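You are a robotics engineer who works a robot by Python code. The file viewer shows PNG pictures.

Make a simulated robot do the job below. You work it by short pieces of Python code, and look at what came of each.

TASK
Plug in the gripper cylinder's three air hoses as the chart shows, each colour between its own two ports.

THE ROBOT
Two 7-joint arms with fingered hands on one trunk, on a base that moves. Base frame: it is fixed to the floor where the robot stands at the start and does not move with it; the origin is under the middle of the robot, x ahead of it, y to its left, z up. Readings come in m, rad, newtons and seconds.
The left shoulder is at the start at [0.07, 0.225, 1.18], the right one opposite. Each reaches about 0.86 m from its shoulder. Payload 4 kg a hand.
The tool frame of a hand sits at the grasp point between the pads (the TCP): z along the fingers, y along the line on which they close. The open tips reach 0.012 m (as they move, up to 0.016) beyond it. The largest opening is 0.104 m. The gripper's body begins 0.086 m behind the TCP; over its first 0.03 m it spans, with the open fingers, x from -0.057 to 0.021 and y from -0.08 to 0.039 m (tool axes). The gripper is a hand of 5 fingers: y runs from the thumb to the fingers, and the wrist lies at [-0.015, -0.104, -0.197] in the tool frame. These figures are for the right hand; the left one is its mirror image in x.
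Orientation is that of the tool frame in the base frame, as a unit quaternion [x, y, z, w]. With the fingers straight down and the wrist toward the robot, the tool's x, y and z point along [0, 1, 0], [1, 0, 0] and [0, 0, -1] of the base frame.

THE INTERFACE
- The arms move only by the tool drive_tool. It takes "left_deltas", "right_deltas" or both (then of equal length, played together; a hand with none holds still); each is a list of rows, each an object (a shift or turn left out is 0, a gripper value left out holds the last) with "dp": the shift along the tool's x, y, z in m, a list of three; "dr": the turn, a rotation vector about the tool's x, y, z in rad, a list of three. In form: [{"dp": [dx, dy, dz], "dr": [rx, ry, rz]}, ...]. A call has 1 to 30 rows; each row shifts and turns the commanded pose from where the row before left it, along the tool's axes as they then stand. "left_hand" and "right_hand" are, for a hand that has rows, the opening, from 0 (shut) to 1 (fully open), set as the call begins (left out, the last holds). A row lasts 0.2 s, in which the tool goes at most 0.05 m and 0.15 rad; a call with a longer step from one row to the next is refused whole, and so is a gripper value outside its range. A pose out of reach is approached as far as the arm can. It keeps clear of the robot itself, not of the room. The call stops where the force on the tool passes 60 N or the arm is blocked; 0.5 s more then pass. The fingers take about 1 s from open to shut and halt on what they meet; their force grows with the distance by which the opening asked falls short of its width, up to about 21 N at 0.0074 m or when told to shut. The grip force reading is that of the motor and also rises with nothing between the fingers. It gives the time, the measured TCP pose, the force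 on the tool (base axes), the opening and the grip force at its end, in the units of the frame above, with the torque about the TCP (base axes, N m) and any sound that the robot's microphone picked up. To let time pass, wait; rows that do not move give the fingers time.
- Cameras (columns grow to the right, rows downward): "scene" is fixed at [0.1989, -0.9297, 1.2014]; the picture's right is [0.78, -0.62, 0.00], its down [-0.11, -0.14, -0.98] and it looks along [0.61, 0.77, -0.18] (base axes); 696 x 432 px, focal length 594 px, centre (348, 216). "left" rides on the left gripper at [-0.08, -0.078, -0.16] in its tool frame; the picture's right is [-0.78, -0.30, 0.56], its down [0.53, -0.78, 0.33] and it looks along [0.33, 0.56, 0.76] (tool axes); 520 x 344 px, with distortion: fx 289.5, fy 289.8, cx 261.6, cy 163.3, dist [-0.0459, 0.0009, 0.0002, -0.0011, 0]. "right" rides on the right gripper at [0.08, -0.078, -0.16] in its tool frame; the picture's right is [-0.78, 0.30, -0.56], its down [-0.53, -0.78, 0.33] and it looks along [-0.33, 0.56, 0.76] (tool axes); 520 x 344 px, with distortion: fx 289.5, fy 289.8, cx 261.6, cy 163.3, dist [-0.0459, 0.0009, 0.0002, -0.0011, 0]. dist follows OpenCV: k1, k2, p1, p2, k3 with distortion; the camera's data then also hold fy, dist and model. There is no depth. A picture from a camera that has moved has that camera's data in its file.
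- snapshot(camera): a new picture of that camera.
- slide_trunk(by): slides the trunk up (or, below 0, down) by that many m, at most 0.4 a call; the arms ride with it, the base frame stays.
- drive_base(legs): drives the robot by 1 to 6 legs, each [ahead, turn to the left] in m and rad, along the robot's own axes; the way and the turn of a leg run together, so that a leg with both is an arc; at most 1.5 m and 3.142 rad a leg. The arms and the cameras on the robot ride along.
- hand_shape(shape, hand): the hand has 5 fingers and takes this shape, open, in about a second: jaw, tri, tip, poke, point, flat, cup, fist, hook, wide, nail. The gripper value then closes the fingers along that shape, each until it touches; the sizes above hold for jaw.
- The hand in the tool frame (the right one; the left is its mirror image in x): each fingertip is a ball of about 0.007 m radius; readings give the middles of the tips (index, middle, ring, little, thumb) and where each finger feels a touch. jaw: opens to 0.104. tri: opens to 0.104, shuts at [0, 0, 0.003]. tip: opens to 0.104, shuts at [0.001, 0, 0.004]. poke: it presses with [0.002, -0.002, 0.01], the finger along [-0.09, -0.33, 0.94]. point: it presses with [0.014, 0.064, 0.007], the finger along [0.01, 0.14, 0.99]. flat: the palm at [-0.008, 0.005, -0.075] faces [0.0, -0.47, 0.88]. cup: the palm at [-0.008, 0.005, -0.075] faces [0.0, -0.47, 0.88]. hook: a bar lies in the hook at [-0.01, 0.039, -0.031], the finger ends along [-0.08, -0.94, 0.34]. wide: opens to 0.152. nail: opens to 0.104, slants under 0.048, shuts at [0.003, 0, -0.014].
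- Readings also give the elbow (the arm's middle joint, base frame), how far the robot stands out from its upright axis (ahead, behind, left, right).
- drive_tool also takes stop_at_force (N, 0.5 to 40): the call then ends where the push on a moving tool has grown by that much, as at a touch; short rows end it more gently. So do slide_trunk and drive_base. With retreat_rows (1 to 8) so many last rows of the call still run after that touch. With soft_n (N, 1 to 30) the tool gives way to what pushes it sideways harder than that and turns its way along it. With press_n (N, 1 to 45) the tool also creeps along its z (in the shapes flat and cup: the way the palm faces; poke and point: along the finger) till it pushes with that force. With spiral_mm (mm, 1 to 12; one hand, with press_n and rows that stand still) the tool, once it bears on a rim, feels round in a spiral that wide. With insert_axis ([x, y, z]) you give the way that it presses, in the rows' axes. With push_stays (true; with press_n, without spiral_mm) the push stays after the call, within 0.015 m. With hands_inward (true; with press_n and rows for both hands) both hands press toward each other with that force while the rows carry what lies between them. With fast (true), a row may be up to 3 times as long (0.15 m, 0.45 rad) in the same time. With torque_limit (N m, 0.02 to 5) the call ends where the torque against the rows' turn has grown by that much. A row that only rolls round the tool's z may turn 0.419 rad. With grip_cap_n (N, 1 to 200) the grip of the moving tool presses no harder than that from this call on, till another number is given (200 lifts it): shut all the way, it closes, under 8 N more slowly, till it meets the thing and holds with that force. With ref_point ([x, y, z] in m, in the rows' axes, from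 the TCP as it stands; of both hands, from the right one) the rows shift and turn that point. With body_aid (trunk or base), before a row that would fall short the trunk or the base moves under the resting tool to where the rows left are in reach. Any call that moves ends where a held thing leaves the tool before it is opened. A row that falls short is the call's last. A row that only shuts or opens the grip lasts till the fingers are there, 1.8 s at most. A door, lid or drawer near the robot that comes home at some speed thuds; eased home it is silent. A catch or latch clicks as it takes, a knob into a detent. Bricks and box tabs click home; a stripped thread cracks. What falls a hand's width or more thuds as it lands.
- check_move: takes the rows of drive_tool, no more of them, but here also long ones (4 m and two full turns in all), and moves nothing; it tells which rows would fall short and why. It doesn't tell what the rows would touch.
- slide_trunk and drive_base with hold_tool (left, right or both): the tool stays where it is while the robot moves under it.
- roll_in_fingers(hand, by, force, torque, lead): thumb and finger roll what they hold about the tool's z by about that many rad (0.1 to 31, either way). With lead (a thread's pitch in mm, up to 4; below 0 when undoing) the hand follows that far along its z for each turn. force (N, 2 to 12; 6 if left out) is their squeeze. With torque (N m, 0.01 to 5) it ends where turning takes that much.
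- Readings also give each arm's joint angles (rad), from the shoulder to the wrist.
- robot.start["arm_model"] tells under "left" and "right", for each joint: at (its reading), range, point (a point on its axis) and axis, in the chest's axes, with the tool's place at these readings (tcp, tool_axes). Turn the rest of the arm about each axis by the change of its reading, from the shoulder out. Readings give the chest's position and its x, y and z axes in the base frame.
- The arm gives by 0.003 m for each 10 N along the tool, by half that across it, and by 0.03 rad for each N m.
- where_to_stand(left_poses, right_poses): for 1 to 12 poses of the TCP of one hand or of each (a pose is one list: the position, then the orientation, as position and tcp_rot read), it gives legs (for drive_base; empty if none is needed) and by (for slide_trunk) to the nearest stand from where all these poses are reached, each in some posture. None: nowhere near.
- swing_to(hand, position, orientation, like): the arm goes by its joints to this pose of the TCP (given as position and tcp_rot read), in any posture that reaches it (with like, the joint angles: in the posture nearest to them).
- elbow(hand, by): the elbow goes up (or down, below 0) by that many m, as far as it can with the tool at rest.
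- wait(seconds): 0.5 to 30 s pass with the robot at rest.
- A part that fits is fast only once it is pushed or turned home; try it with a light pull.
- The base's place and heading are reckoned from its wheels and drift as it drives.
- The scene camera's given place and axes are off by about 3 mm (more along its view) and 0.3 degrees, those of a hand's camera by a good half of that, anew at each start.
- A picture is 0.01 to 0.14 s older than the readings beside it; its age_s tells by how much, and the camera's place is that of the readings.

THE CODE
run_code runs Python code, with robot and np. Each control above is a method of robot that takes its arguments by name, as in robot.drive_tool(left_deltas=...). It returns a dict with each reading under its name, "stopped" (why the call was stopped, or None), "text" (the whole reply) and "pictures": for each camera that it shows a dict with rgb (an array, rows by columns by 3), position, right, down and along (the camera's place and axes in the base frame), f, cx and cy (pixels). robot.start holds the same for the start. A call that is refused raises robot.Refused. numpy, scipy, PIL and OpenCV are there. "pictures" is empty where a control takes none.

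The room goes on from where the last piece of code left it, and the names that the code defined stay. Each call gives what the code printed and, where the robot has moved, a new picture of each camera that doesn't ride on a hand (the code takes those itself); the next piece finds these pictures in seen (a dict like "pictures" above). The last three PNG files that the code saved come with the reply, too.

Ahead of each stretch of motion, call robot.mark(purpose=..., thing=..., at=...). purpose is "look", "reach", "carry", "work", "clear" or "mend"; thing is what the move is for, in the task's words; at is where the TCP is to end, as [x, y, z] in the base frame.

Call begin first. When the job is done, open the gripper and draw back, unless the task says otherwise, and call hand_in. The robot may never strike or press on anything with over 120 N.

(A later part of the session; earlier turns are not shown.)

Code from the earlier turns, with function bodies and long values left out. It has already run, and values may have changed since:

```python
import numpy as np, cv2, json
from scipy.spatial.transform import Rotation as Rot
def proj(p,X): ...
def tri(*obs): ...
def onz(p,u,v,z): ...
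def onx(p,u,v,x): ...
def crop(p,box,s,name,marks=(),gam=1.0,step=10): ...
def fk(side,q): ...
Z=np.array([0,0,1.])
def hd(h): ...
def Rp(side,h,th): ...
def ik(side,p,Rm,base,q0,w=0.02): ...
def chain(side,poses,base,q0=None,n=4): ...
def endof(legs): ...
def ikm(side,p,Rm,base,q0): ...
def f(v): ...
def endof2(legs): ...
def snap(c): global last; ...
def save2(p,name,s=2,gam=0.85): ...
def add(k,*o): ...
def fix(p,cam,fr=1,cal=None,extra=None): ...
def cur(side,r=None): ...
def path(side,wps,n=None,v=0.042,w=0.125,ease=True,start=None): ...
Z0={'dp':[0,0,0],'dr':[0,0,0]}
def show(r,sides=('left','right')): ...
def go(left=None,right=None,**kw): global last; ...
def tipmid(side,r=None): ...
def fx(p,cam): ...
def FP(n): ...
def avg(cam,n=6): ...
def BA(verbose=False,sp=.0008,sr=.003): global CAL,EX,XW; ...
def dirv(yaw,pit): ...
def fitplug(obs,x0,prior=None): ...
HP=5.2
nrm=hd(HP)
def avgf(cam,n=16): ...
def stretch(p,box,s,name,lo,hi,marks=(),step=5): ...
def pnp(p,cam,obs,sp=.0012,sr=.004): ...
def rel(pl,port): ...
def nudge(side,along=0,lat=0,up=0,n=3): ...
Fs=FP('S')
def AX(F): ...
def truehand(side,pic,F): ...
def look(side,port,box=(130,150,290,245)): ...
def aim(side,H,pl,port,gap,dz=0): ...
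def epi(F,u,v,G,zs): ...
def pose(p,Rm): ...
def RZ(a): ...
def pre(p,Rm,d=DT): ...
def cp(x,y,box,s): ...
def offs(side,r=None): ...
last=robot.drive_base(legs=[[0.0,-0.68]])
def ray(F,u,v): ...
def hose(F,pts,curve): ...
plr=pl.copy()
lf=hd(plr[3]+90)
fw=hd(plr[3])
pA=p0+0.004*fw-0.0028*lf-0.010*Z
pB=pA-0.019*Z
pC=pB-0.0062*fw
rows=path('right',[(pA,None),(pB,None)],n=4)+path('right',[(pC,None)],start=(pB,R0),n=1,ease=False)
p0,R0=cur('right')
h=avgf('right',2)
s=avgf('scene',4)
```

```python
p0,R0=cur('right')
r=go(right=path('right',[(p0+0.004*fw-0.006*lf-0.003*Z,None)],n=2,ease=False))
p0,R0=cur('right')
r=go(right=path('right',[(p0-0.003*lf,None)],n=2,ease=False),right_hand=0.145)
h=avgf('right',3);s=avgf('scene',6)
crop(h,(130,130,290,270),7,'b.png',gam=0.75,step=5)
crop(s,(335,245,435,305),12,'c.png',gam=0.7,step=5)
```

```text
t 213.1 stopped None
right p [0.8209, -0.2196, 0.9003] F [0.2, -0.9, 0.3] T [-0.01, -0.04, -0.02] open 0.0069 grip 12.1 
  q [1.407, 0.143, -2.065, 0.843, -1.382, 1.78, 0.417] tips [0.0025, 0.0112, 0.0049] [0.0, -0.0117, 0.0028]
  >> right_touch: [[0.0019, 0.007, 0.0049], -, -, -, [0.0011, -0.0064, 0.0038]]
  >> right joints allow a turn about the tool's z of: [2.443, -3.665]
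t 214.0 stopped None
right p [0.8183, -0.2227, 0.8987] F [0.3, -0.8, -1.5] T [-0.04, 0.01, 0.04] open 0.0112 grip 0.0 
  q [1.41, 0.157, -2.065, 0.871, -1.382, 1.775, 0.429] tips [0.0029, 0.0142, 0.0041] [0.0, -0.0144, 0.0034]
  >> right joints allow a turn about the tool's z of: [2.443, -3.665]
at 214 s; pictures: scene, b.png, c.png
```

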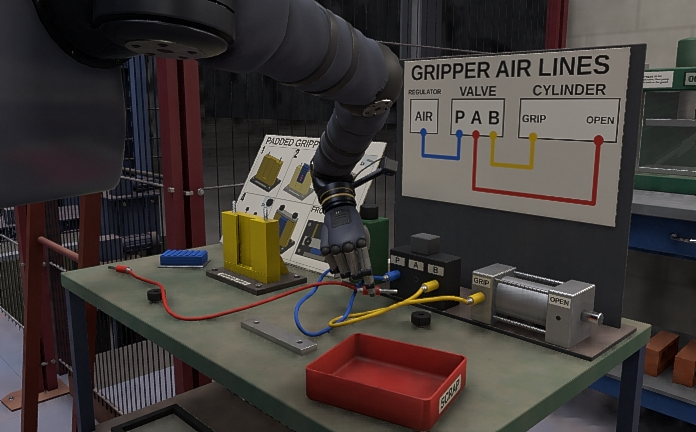

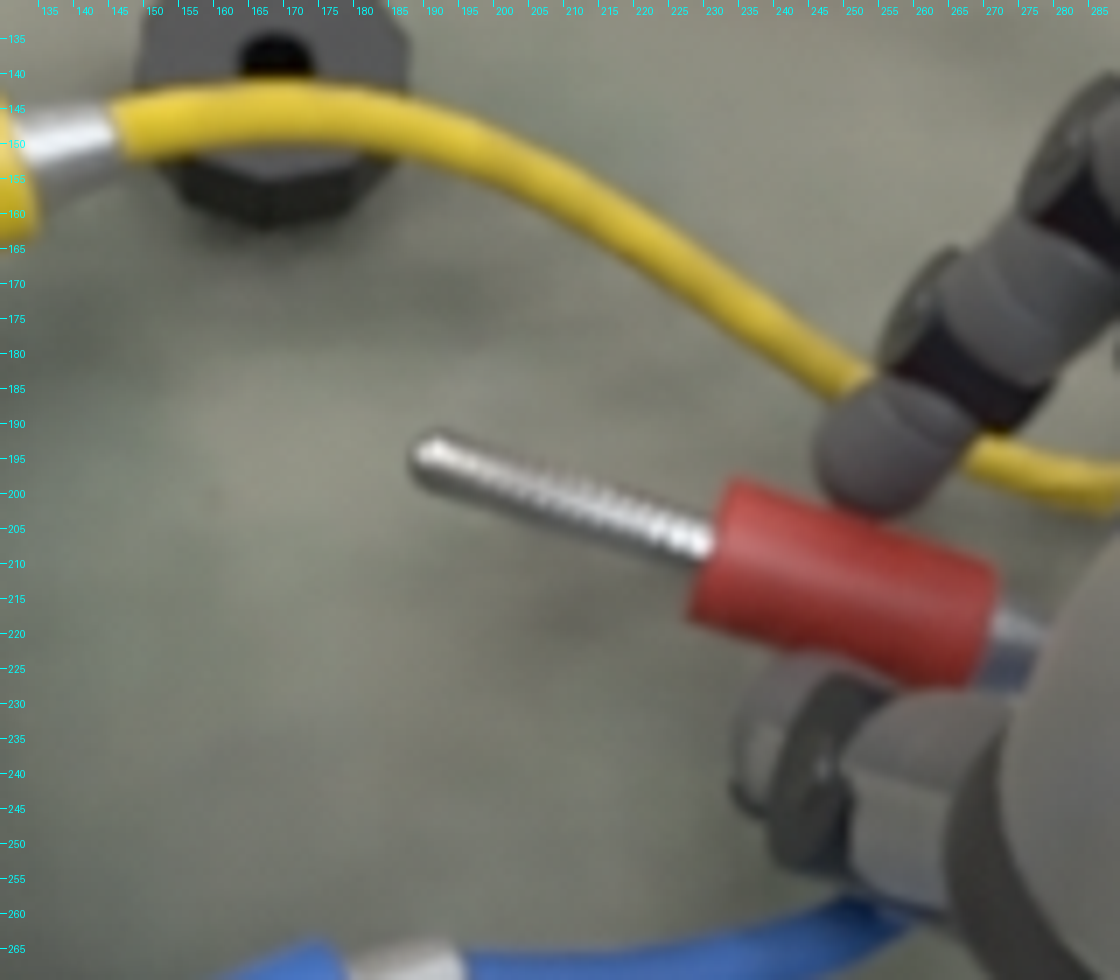

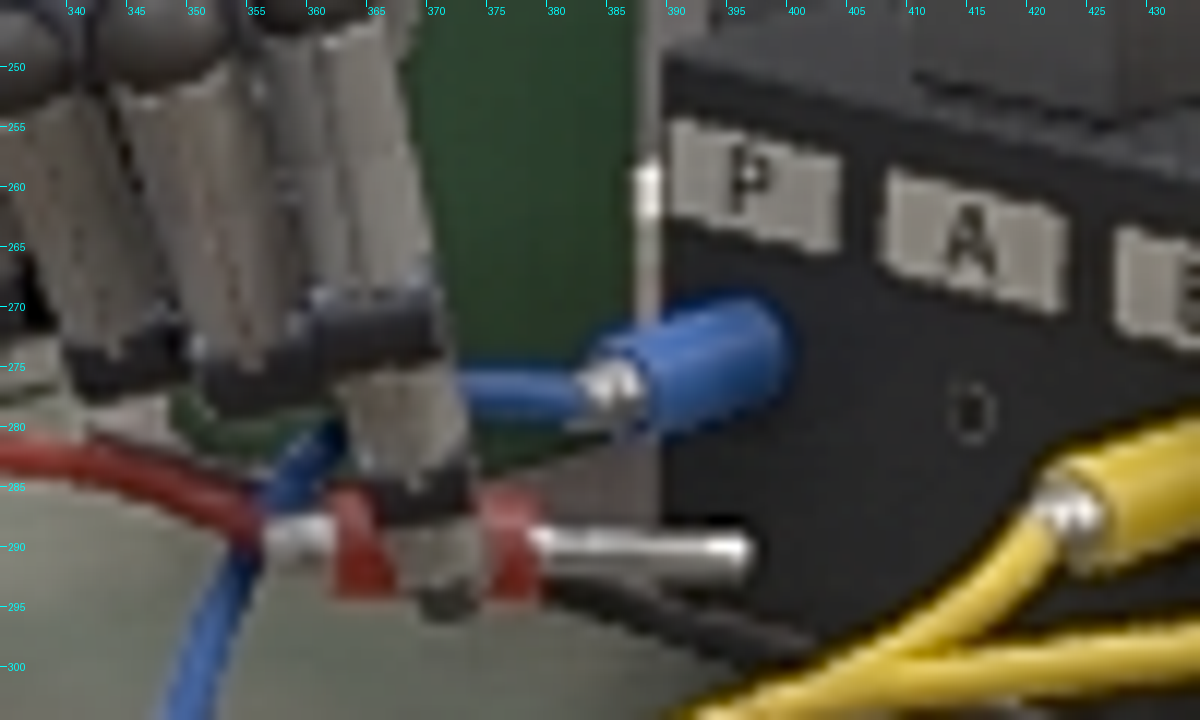

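```python
p0,R0=cur('right')
r=go(right=[Z0]+path('right',[(p0-0.0025*fw-0.0035*Z,None)],n=2,ease=False),right_hand=0.18)
h=avgf('right',3);s=avgf('scene',6)
crop(h,(130,130,290,270),7,'b.png',gam=0.75,step=5)
crop(s,(335,255,435,315),12,'c.png',gam=0.7,step=5)
```

```text
t 215.3 stopped None
right p [0.8176, -0.2204, 0.8965] F [0.6, -0.5, -0.2] T [0.0, -0.04, -0.04] open 0.0172 grip 0.0 
  q [1.401, 0.148, -2.065, 0.86, -1.382, 1.773, 0.431] tips [0.0002, 0.0171, 0.0033] [0.0013, -0.0169, 0.0037]
  >> right joints allow a turn about the tool's z of: [2.443, -3.665]
at 215 s; pictures: scene, b.png, c.png
```

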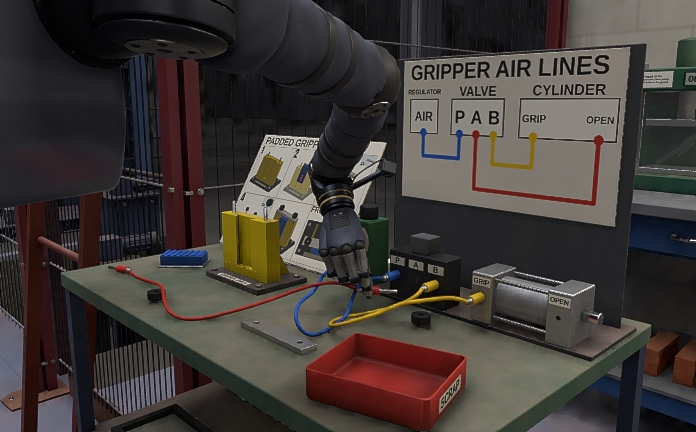

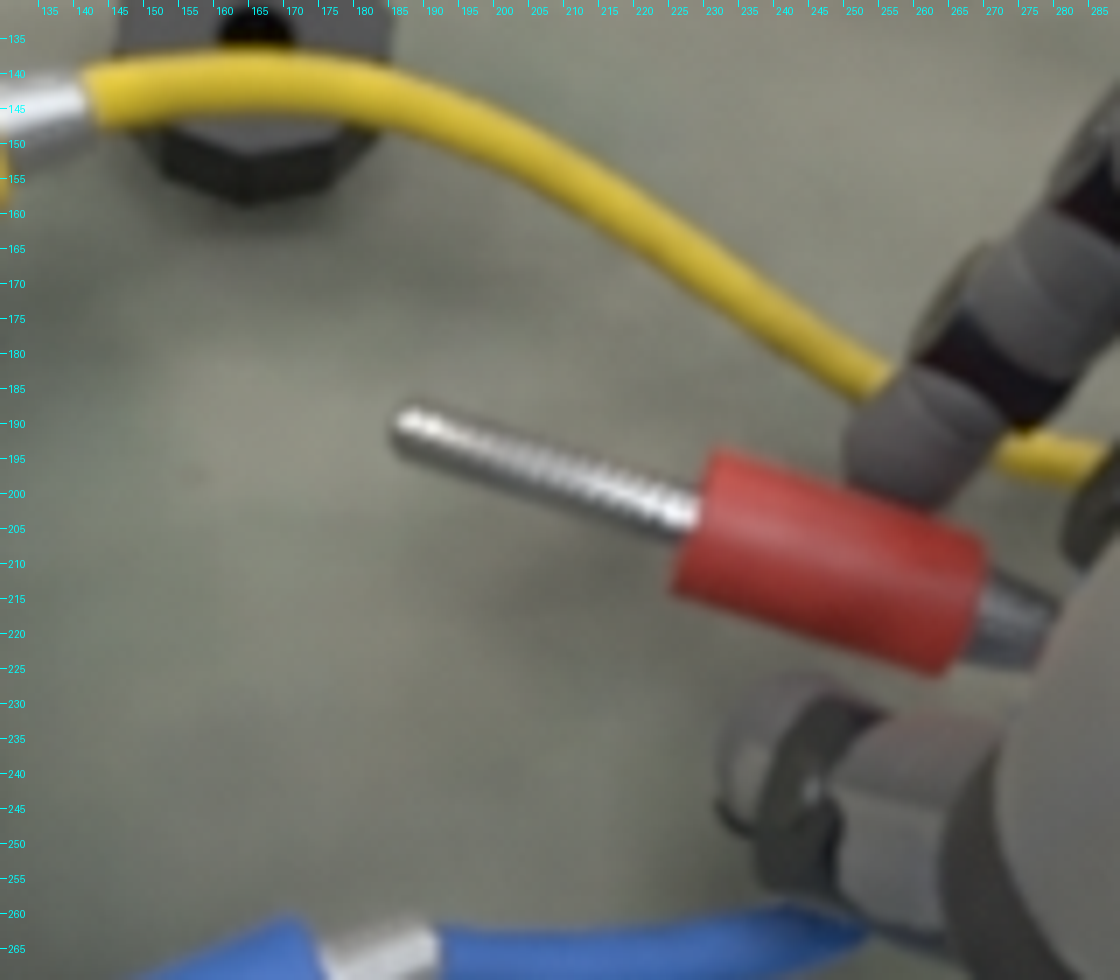

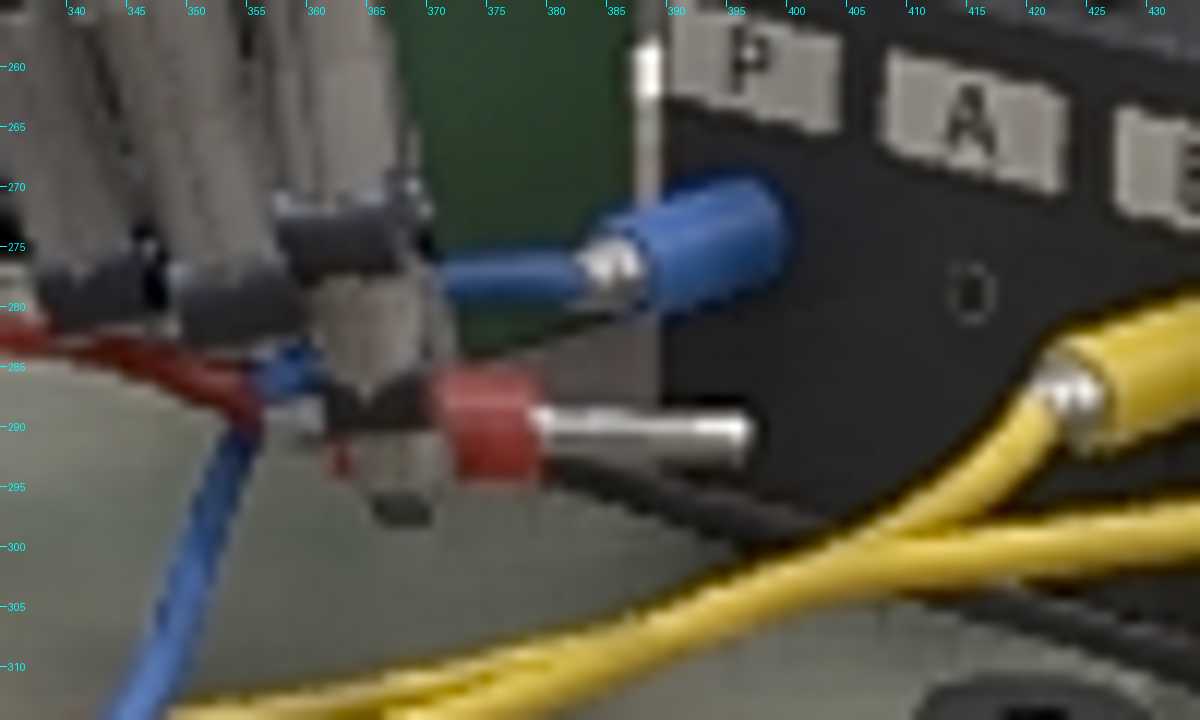

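```python
p0,R0=cur('right')
r=go(right=path('right',[(p0-0.0007*Z-0.0007*lf,None)],n=1,ease=False)+[Z0]*3,right_hand=0.0,grip_cap_n=12);print(offs('right'))
h=avgf('right',2);s=avgf('scene',4)
crop(h,(130,130,290,270),7,'b.png',gam=0.75,step=5)
crop(s,(335,255,435,315),12,'c.png',gam=0.7,step=5)
```

```text
t 216.6 stopped None
right p [0.8164, -0.2212, 0.8956] F [-0.7, 0.5, -0.5] T [0.0, -0.01, 0.02] open 0.0091 grip 12.0 
  q [1.4, 0.15, -2.066, 0.864, -1.384, 1.772, 0.433] tips [0.0008, 0.0123, 0.0039] [0.0002, -0.011, 0.0036]
  >> left_mean force: [-0.03, 0.08, 0.22]
  >> right_mean force: [0.09, -0.23, -0.05]
  >> right_touch: [[-0.0003, 0.0071, 0.0055], -, -, -, [0.0011, -0.0065, 0.0034]]
  >> right joints allow a turn about the tool's z of: [2.443, -3.665]
0.7000000000000001
at 217 s; pictures: scene, b.png, c.png
```

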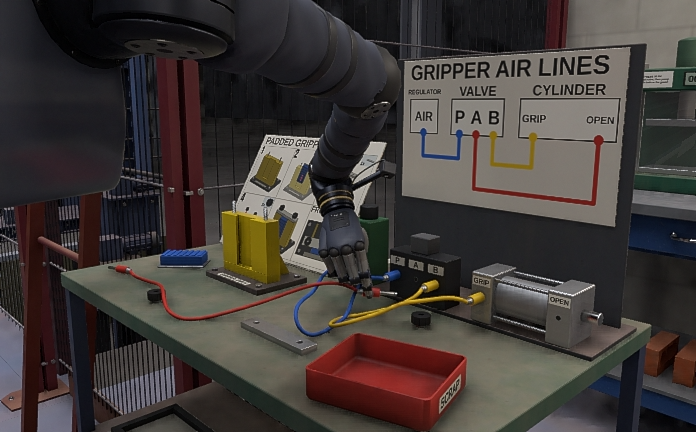

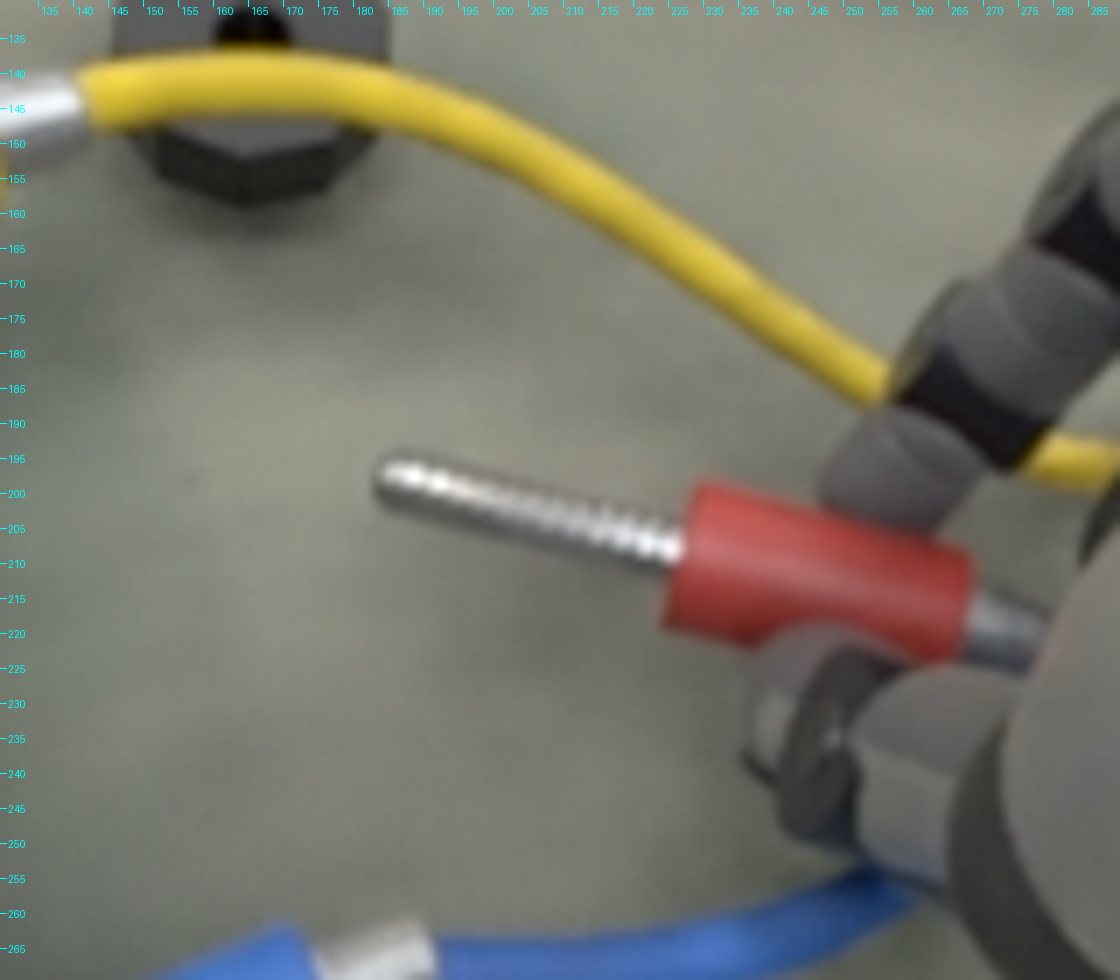

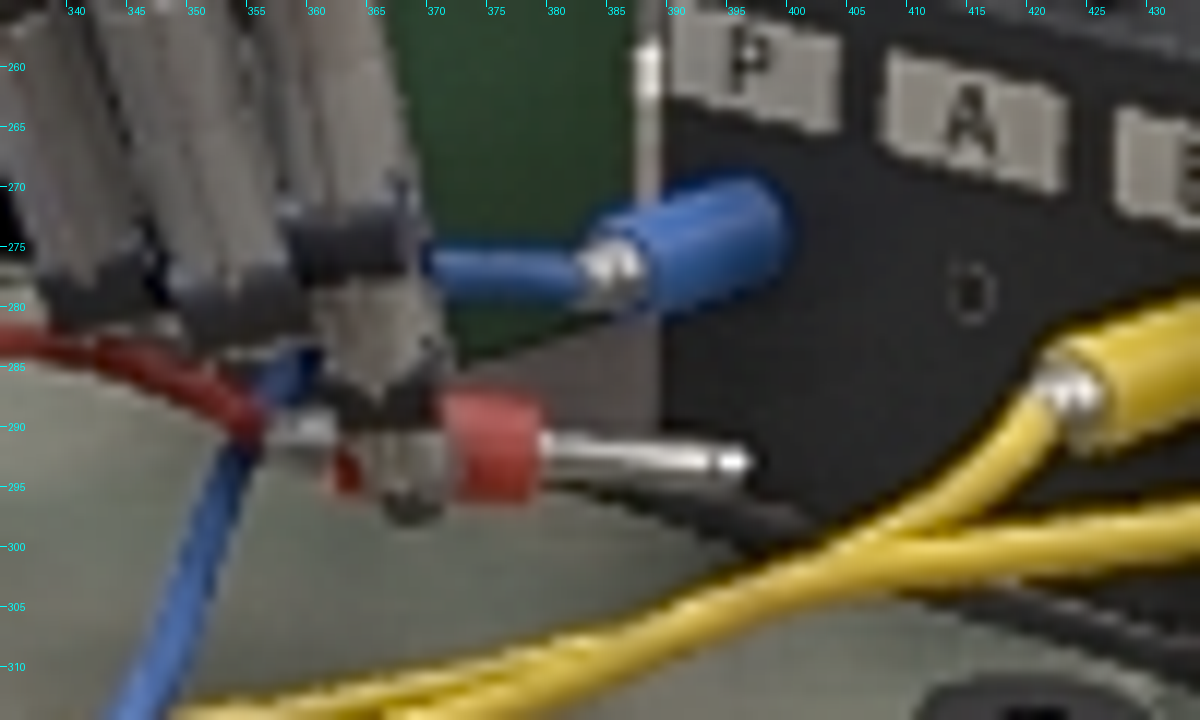

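```python
p0,R0=cur('right')
r=go(right=[Z0]+path('right',[(p0-0.0028*Z-0.002*lf+0.001*fw,None)],n=2,ease=False),right_hand=0.18)
s=avgf('scene',3);crop(s,(335,255,435,315),12,'a.png',gam=0.7,step=5)
r=go(right=[Z0]*3,right_hand=0.0,grip_cap_n=12)
def tz(side):
    t=last[side+'_touch']
    try: return 500*(t[0][2]+t[4][2])
    except: return None
print(tz('right'))
h=avgf('right',2);s=avgf('scene',3)
crop(h,(130,130,290,270),7,'b.png',gam=0.75,step=5)
crop(s,(335,255,435,315),12,'c.png',gam=0.7,step=5)
```

```text
t 219.0 stopped None
right p [0.8161, -0.2222, 0.8915] F [-0.2, 0.0, 1.1] T [0.0, 0.01, -0.04] open 0.0163 grip 0.0 
  q [1.396, 0.154, -2.066, 0.866, -1.386, 1.765, 0.435] tips [0.0005, 0.0165, 0.0049] [0.0002, -0.0182, 0.003]
  >> right joints allow a turn about the tool's z of: [2.443, -3.665]
t 220.6 stopped None
right p [0.816, -0.2222, 0.8913] F [-0.1, -0.2, 1.2] T [0.0, 0.01, 0.01] open 0.006 grip 12.1 
  q [1.395, 0.152, -2.068, 0.866, -1.386, 1.765, 0.433] tips [0.0009, 0.0102, 0.0053] [0.0001, -0.0126, 0.0033]
  >> left_mean force: [-0.08, 0.15, -0.11]
  >> right_mean force: [0.1, -0.06, 0.29]
  >> right_touch: [[0.0008, 0.0061, 0.0042], -, -, -, [0.0009, -0.0077, 0.0032]]
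  >> right joints allow a turn about the tool's z of: [2.443, -3.665]
3.7
at 221 s; pictures: scene, a.png, b.png, c.png
```

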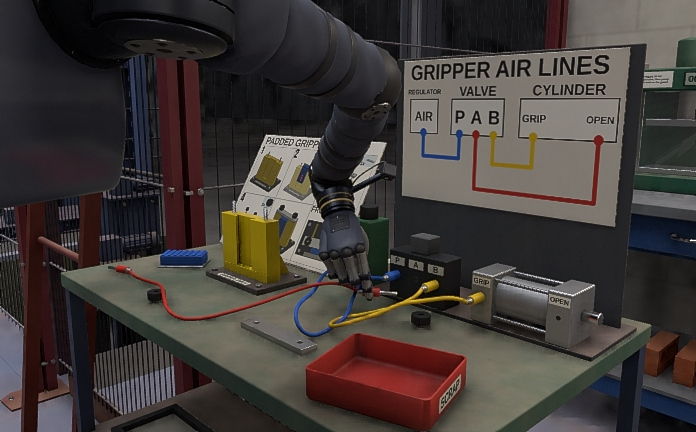

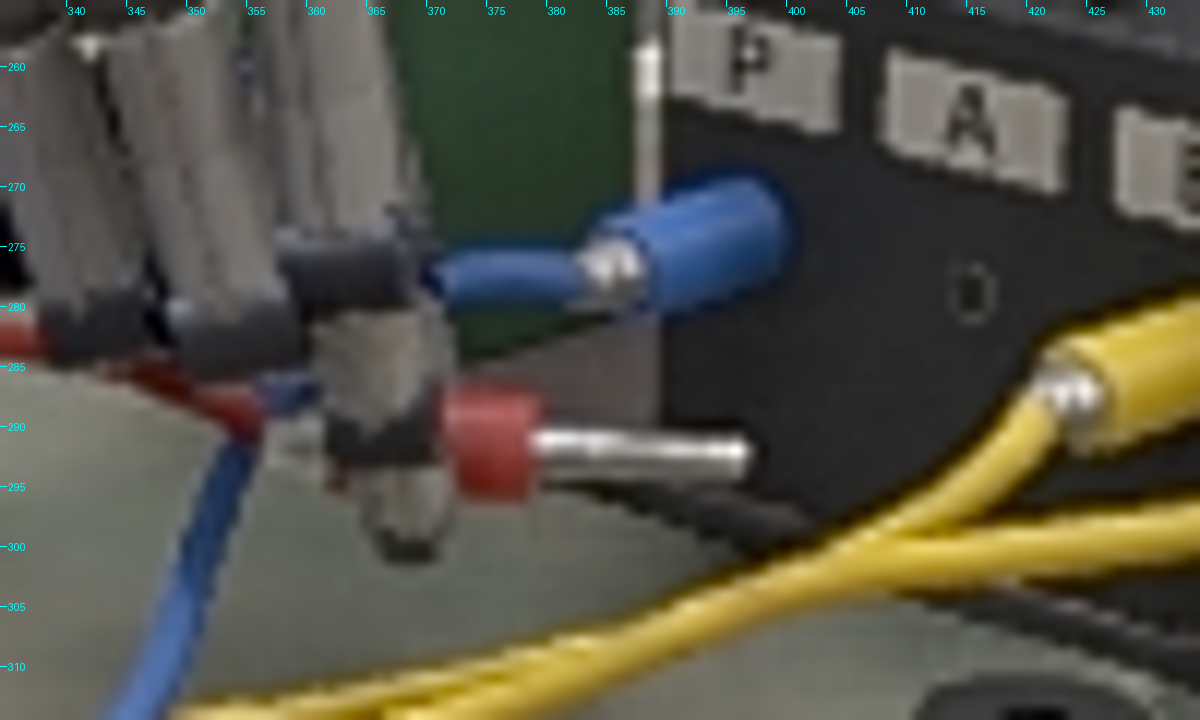

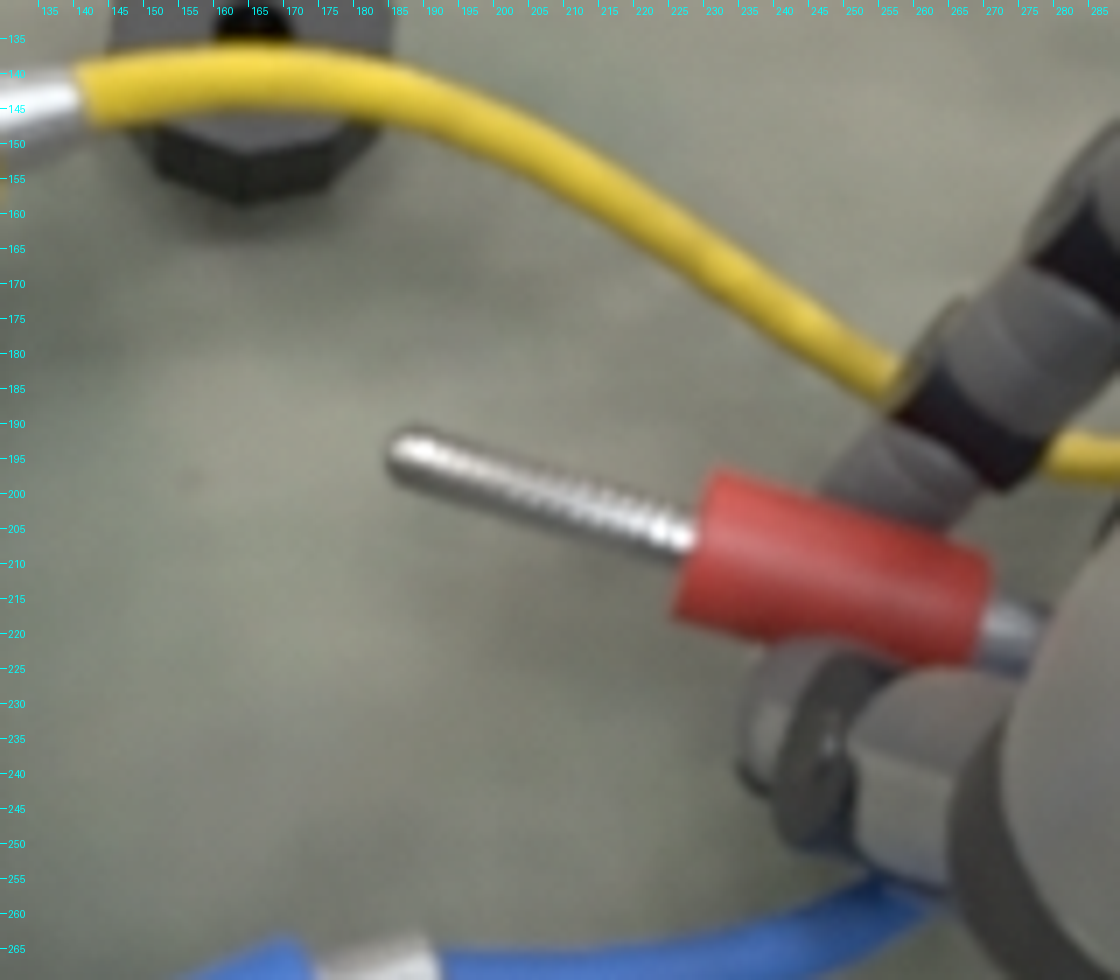

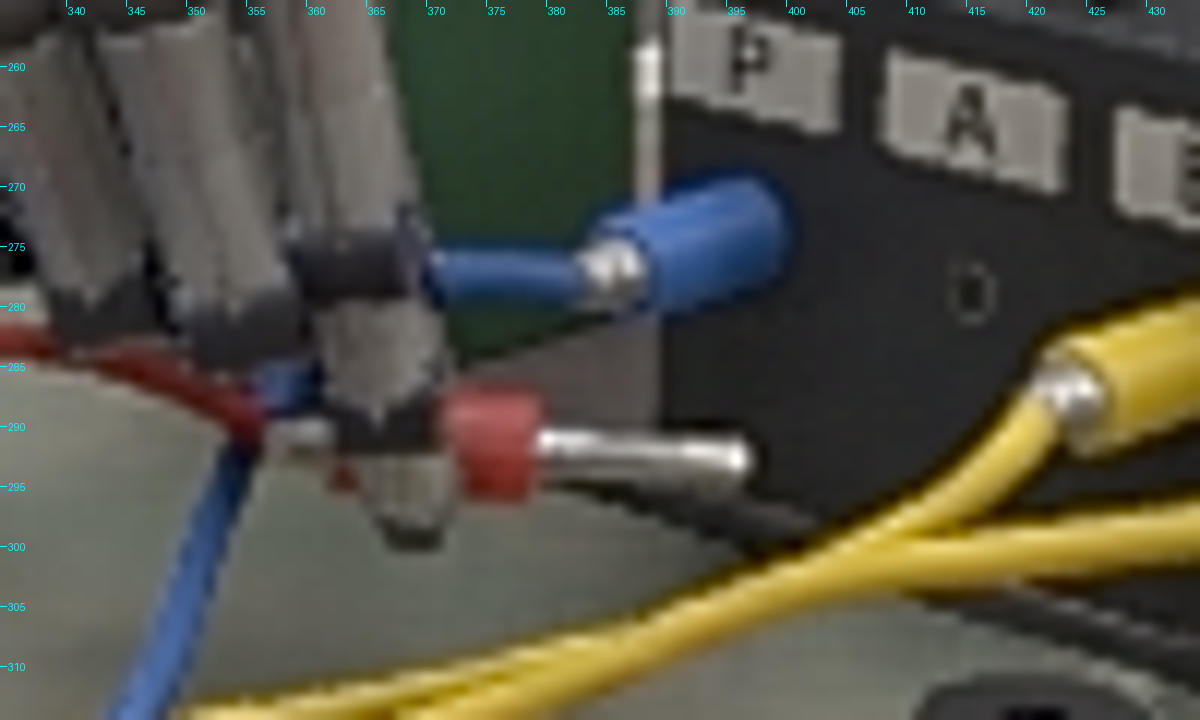

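```python
p0,R0=cur('right')
Rt=Rp('right',HP-3,18);pt=XW['OPEN']-0.069*nrm-Rt@np.array([0.001,-0.001,0.002])
rows=path('right',[(p0+[0,-0.002,0.03],None),((0.818,-0.33,0.95),Rp('right',-28,18)),((0.84,-0.46,0.93),Rp('right',-6,18)),(pt,Rt)],v=0.036)
c=robot.check_move(right_deltas=rows)['text'];print(len(rows),c[:200],pt)
if c.startswith('every'):
    robot.mark(purpose="carry",thing="red hose's first plug to port OPEN",at=list(map(float,pt)))
    r=go(right=rows);print(tz('right'))
    h=avgf('right',3);s=avgf('scene',4);F0=fx(h,'right')
    crop(h,(0,0,520,344),2,'a.png',step=20,gam=0.8,marks=[proj(F0,XW[k]) for k in ('GRIP','OPEN','plateR','cylc1','cylc2','cylc3','cylc4')])
    crop(h,(130,150,290,245),8,'b.png',gam=0.8,step=5,marks=[proj(F0,XW['OPEN'])])
    crop(s,(510,300,570,342),20,'c.png',gam=0.7,step=5,marks=[proj(Fs,XW['OPEN']-d*nrm) for d in (0,0.02,0.05,0.078)])
```

```text
12 every row is in reach
right fingertips at the last pose, as now bent (base frame): [[0.862, -0.516, 0.897], [0.834, -0.504, 0.951], [0.816, -0.501, 0.954], [0.804, -0.501, 0.956], [0.86, -0.493, 0.899 [ 0.8589 -0.5045  0.9017]
t 223.5 stopped None
right p [0.8598, -0.508, 0.9023] F [-0.1, 1.2, -0.5] T [-0.02, -0.02, -0.02] open 0.0061 grip 11.9 
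  q [1.522, 1.087, -2.18, 1.789, -2.227, 1.506, -0.101] tips [0.0011, 0.0094, 0.0041] [0.0001, -0.0126, 0.0033]
  >> right_touch: [[0.002, 0.0062, 0.0029], -, -, -, [0.0005, -0.0085, 0.0022]]
  >> right joints allow a turn about the tool's z of: [6.283, -0.873]
2.5500000000000003
at 224 s; pictures: scene, a.png, b.png, c.png
```

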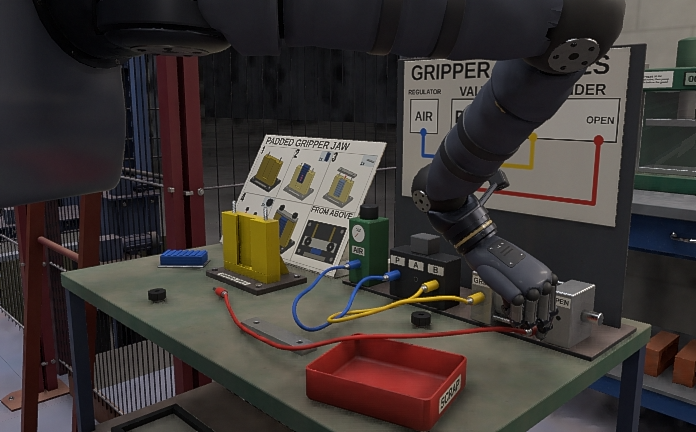

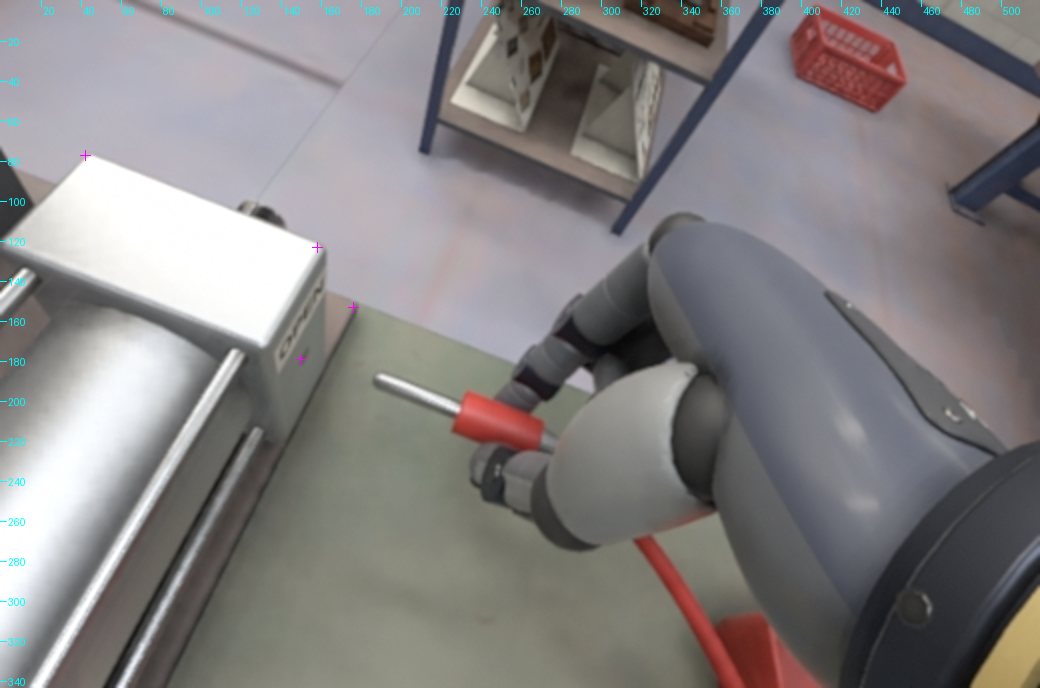

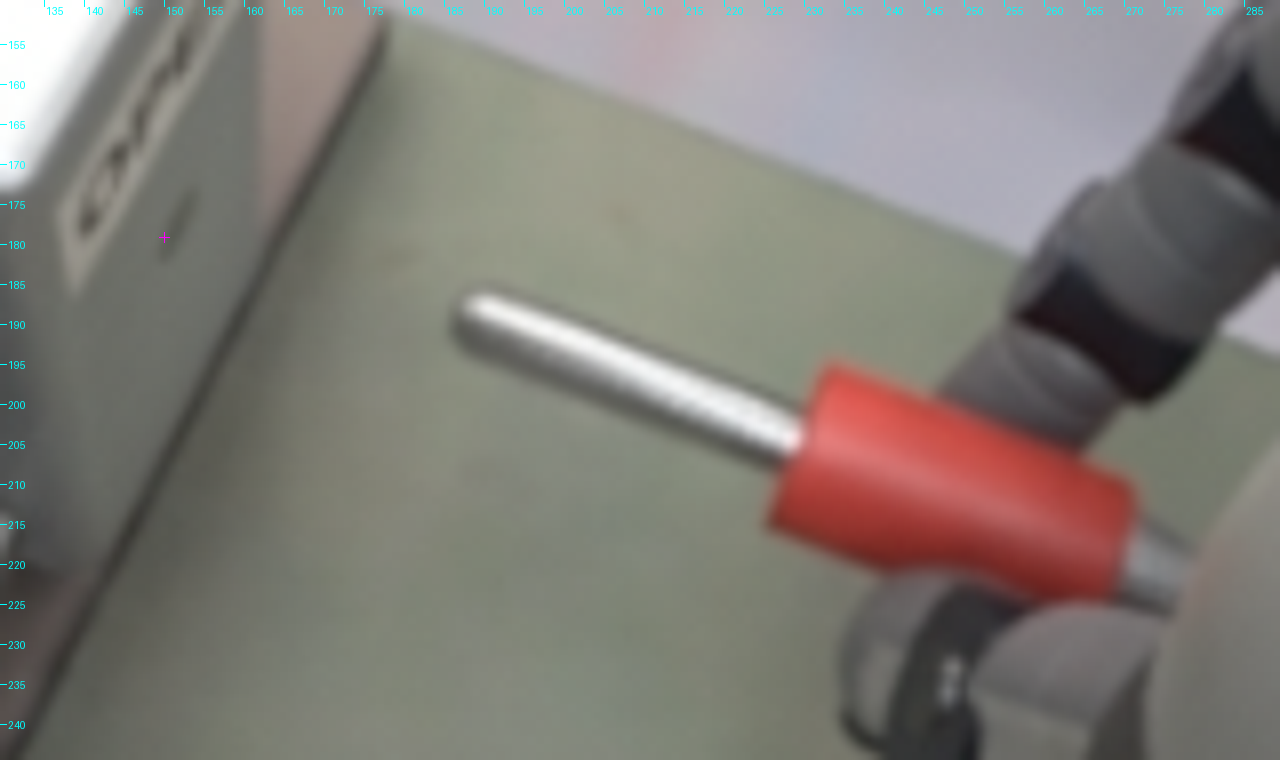

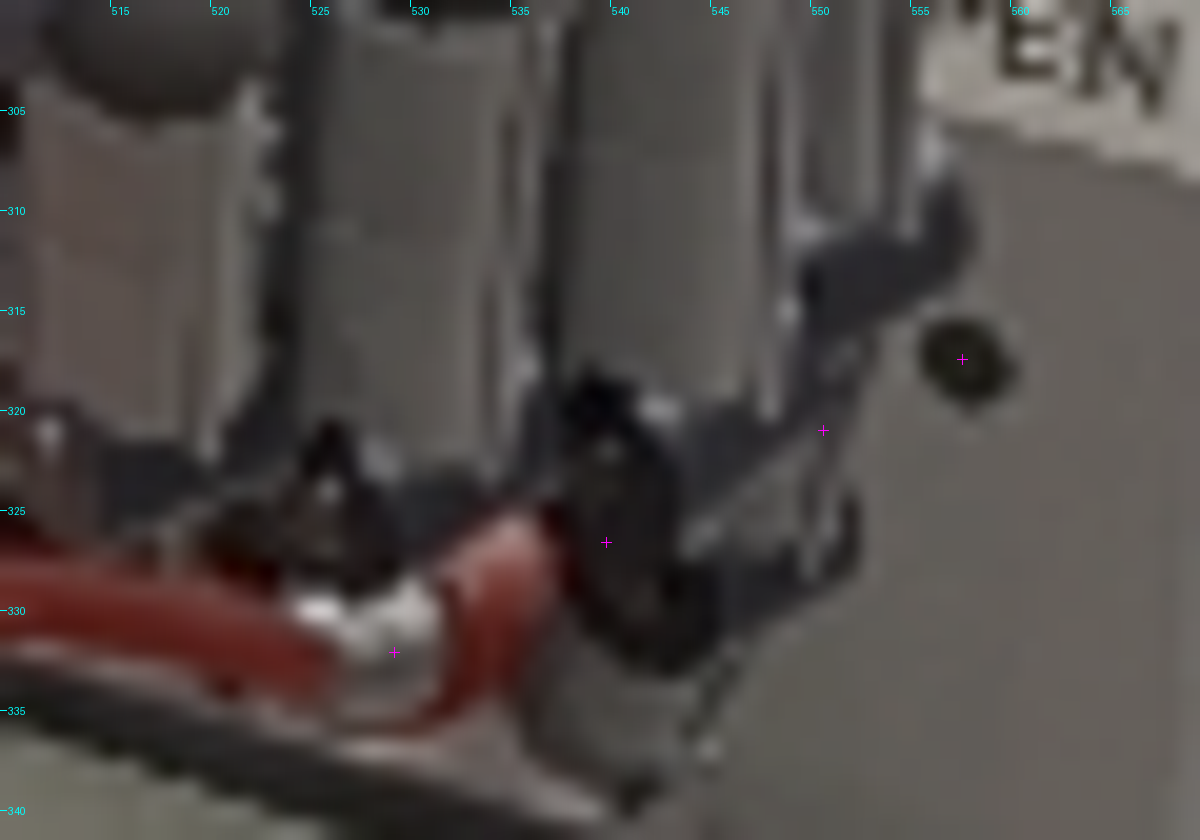

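```python
crop(h,(30,60,200,170),7,'a.png',gam=1.3,step=5,marks=[proj(F0,XW[k]) for k in ('plateR','cylc2','cylc4')])
br=(130,150,290,245);bs=(510,300,570,342)
F=pnp(h,'right',[('OPEN',*cp(180,224,br,8),.4),('plateR',177.8,151.5,.8),('cylc4',44.0,75.5,1.5),('cylc2',160,122,1.5)],sp=.002,sr=.003)
H=truehand('right',h,F);tc=np.mean([last['right_touch'][0],last['right_touch'][4]],0);pc=H[0]+H[1]@tc;print(H[0],pc)
ob=[(F,0,*cp(453,312,br,8),.6,.3),(F,0.030,*cp(797,442,br,8),.6,.3),(F,0.058,*cp(1118,558,br,8),.8,.6),(Fs,0.0645,*cp(385,650,bs,20),1.0,.4)]
pl=fitplug(ob,[0.909,-0.5,0.9,3,0],prior=(pc,0.001));rel(pl,'OPEN');print(proj(Fs,pl[:3]))
```

```text
pnp [-0.001   0.0009 -0.0003 -0.0009 -0.0005  0.0001] res [-0.2  0.  -0.   0.3  0.2 -0.   0.3 -0.3]
[ 0.8603 -0.5066  0.9017] [ 0.8622 -0.5054  0.8997]
tip [ 0.9067 -0.5015  0.8977] yaw 3.9 pitch -3.6 res [-0.7  0.4  0.2 -0.8  1.2 -0.1 -2.7 -0.1  0.  -0.9 -0.8]
tip rel: along -22.7 lat -2.2 up -2.5 mm; yaw err -1.3 pitch -3.6
[551.119  323.6656]
at 224 s; pictures: a.png
```

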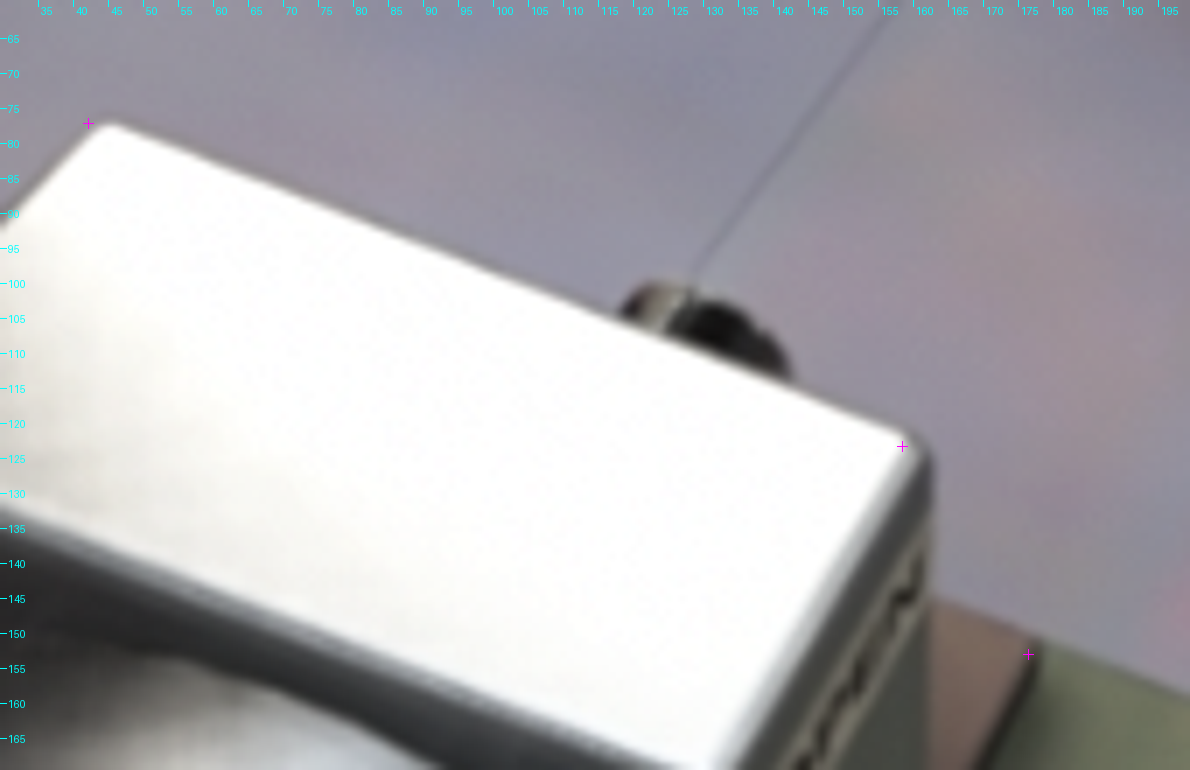

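```python
def about(H,tip,newtip,dyaw=0,dpitch=0,yaw=None):
    Q=Rot.from_rotvec(np.radians(dyaw)*Z).as_matrix()@Rot.from_rotvec(-np.radians(dpitch)*hd((HP if yaw is None else yaw)+90)).as_matrix()
    return newtip+Q@(H[0]-tip),Q@H[1]
pa,Ra=about(H,pl[:3],XW['OPEN']-0.008*nrm-0.001*Z,dyaw=-12)
robot.mark(purpose="carry",thing="red hose's first plug to port OPEN",at=list(map(float,pa)))
r=go(right=path('right',[(pa,Ra)],start=H,n=4));print(tz('right'))
def look2():
    h=avgf('right',3);s=avgf('scene',5);F0=fx(h,'right')
    crop(h,(30,60,230,200),6,'a.png',gam=1.1,step=5,marks=[proj(F0,XW[k]) for k in ('plateR','cylc2','cylc4')])
    crop(h,br,8,'b.png',gam=0.8,step=5,marks=[proj(F0,XW['OPEN'])])
    crop(s,bs,20,'c.png',gam=0.7,step=5,marks=[proj(Fs,XW['OPEN']-d*nrm) for d in (0,0.008,0.05,0.078)])
    print({k:np.round(proj(F0,XW[k]),1).tolist() for k in ('OPEN','plateR','cylc2','cylc4')});return h,s
h,s=look2()
```

```text
t 225.5 stopped None
right p [0.8738, -0.4937, 0.9038] F [-0.5, 0.4, 0.4] T [-0.02, 0.0, -0.02] open 0.0077 grip 5.5 
  q [1.489, 0.977, -2.11, 1.632, -2.059, 1.578, -0.01] tips [0.0011, 0.0094, 0.0041] [0.0002, -0.0118, 0.0027]
  >> right_touch: [[0.0017, 0.0062, 0.0005], -, -, -, [0.0012, -0.0073, 0.0005]]
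  >> right joints allow a turn about the tool's z of: [3.316, -1.222]
0.5
{'OPEN': [171.4, 186.2], 'plateR': [180.1, 155.5], 'cylc2': [175.6, 131.0], 'cylc4': [46.8, 104.0]}
at 226 s; pictures: scene, a.png, b.png, c.png
```

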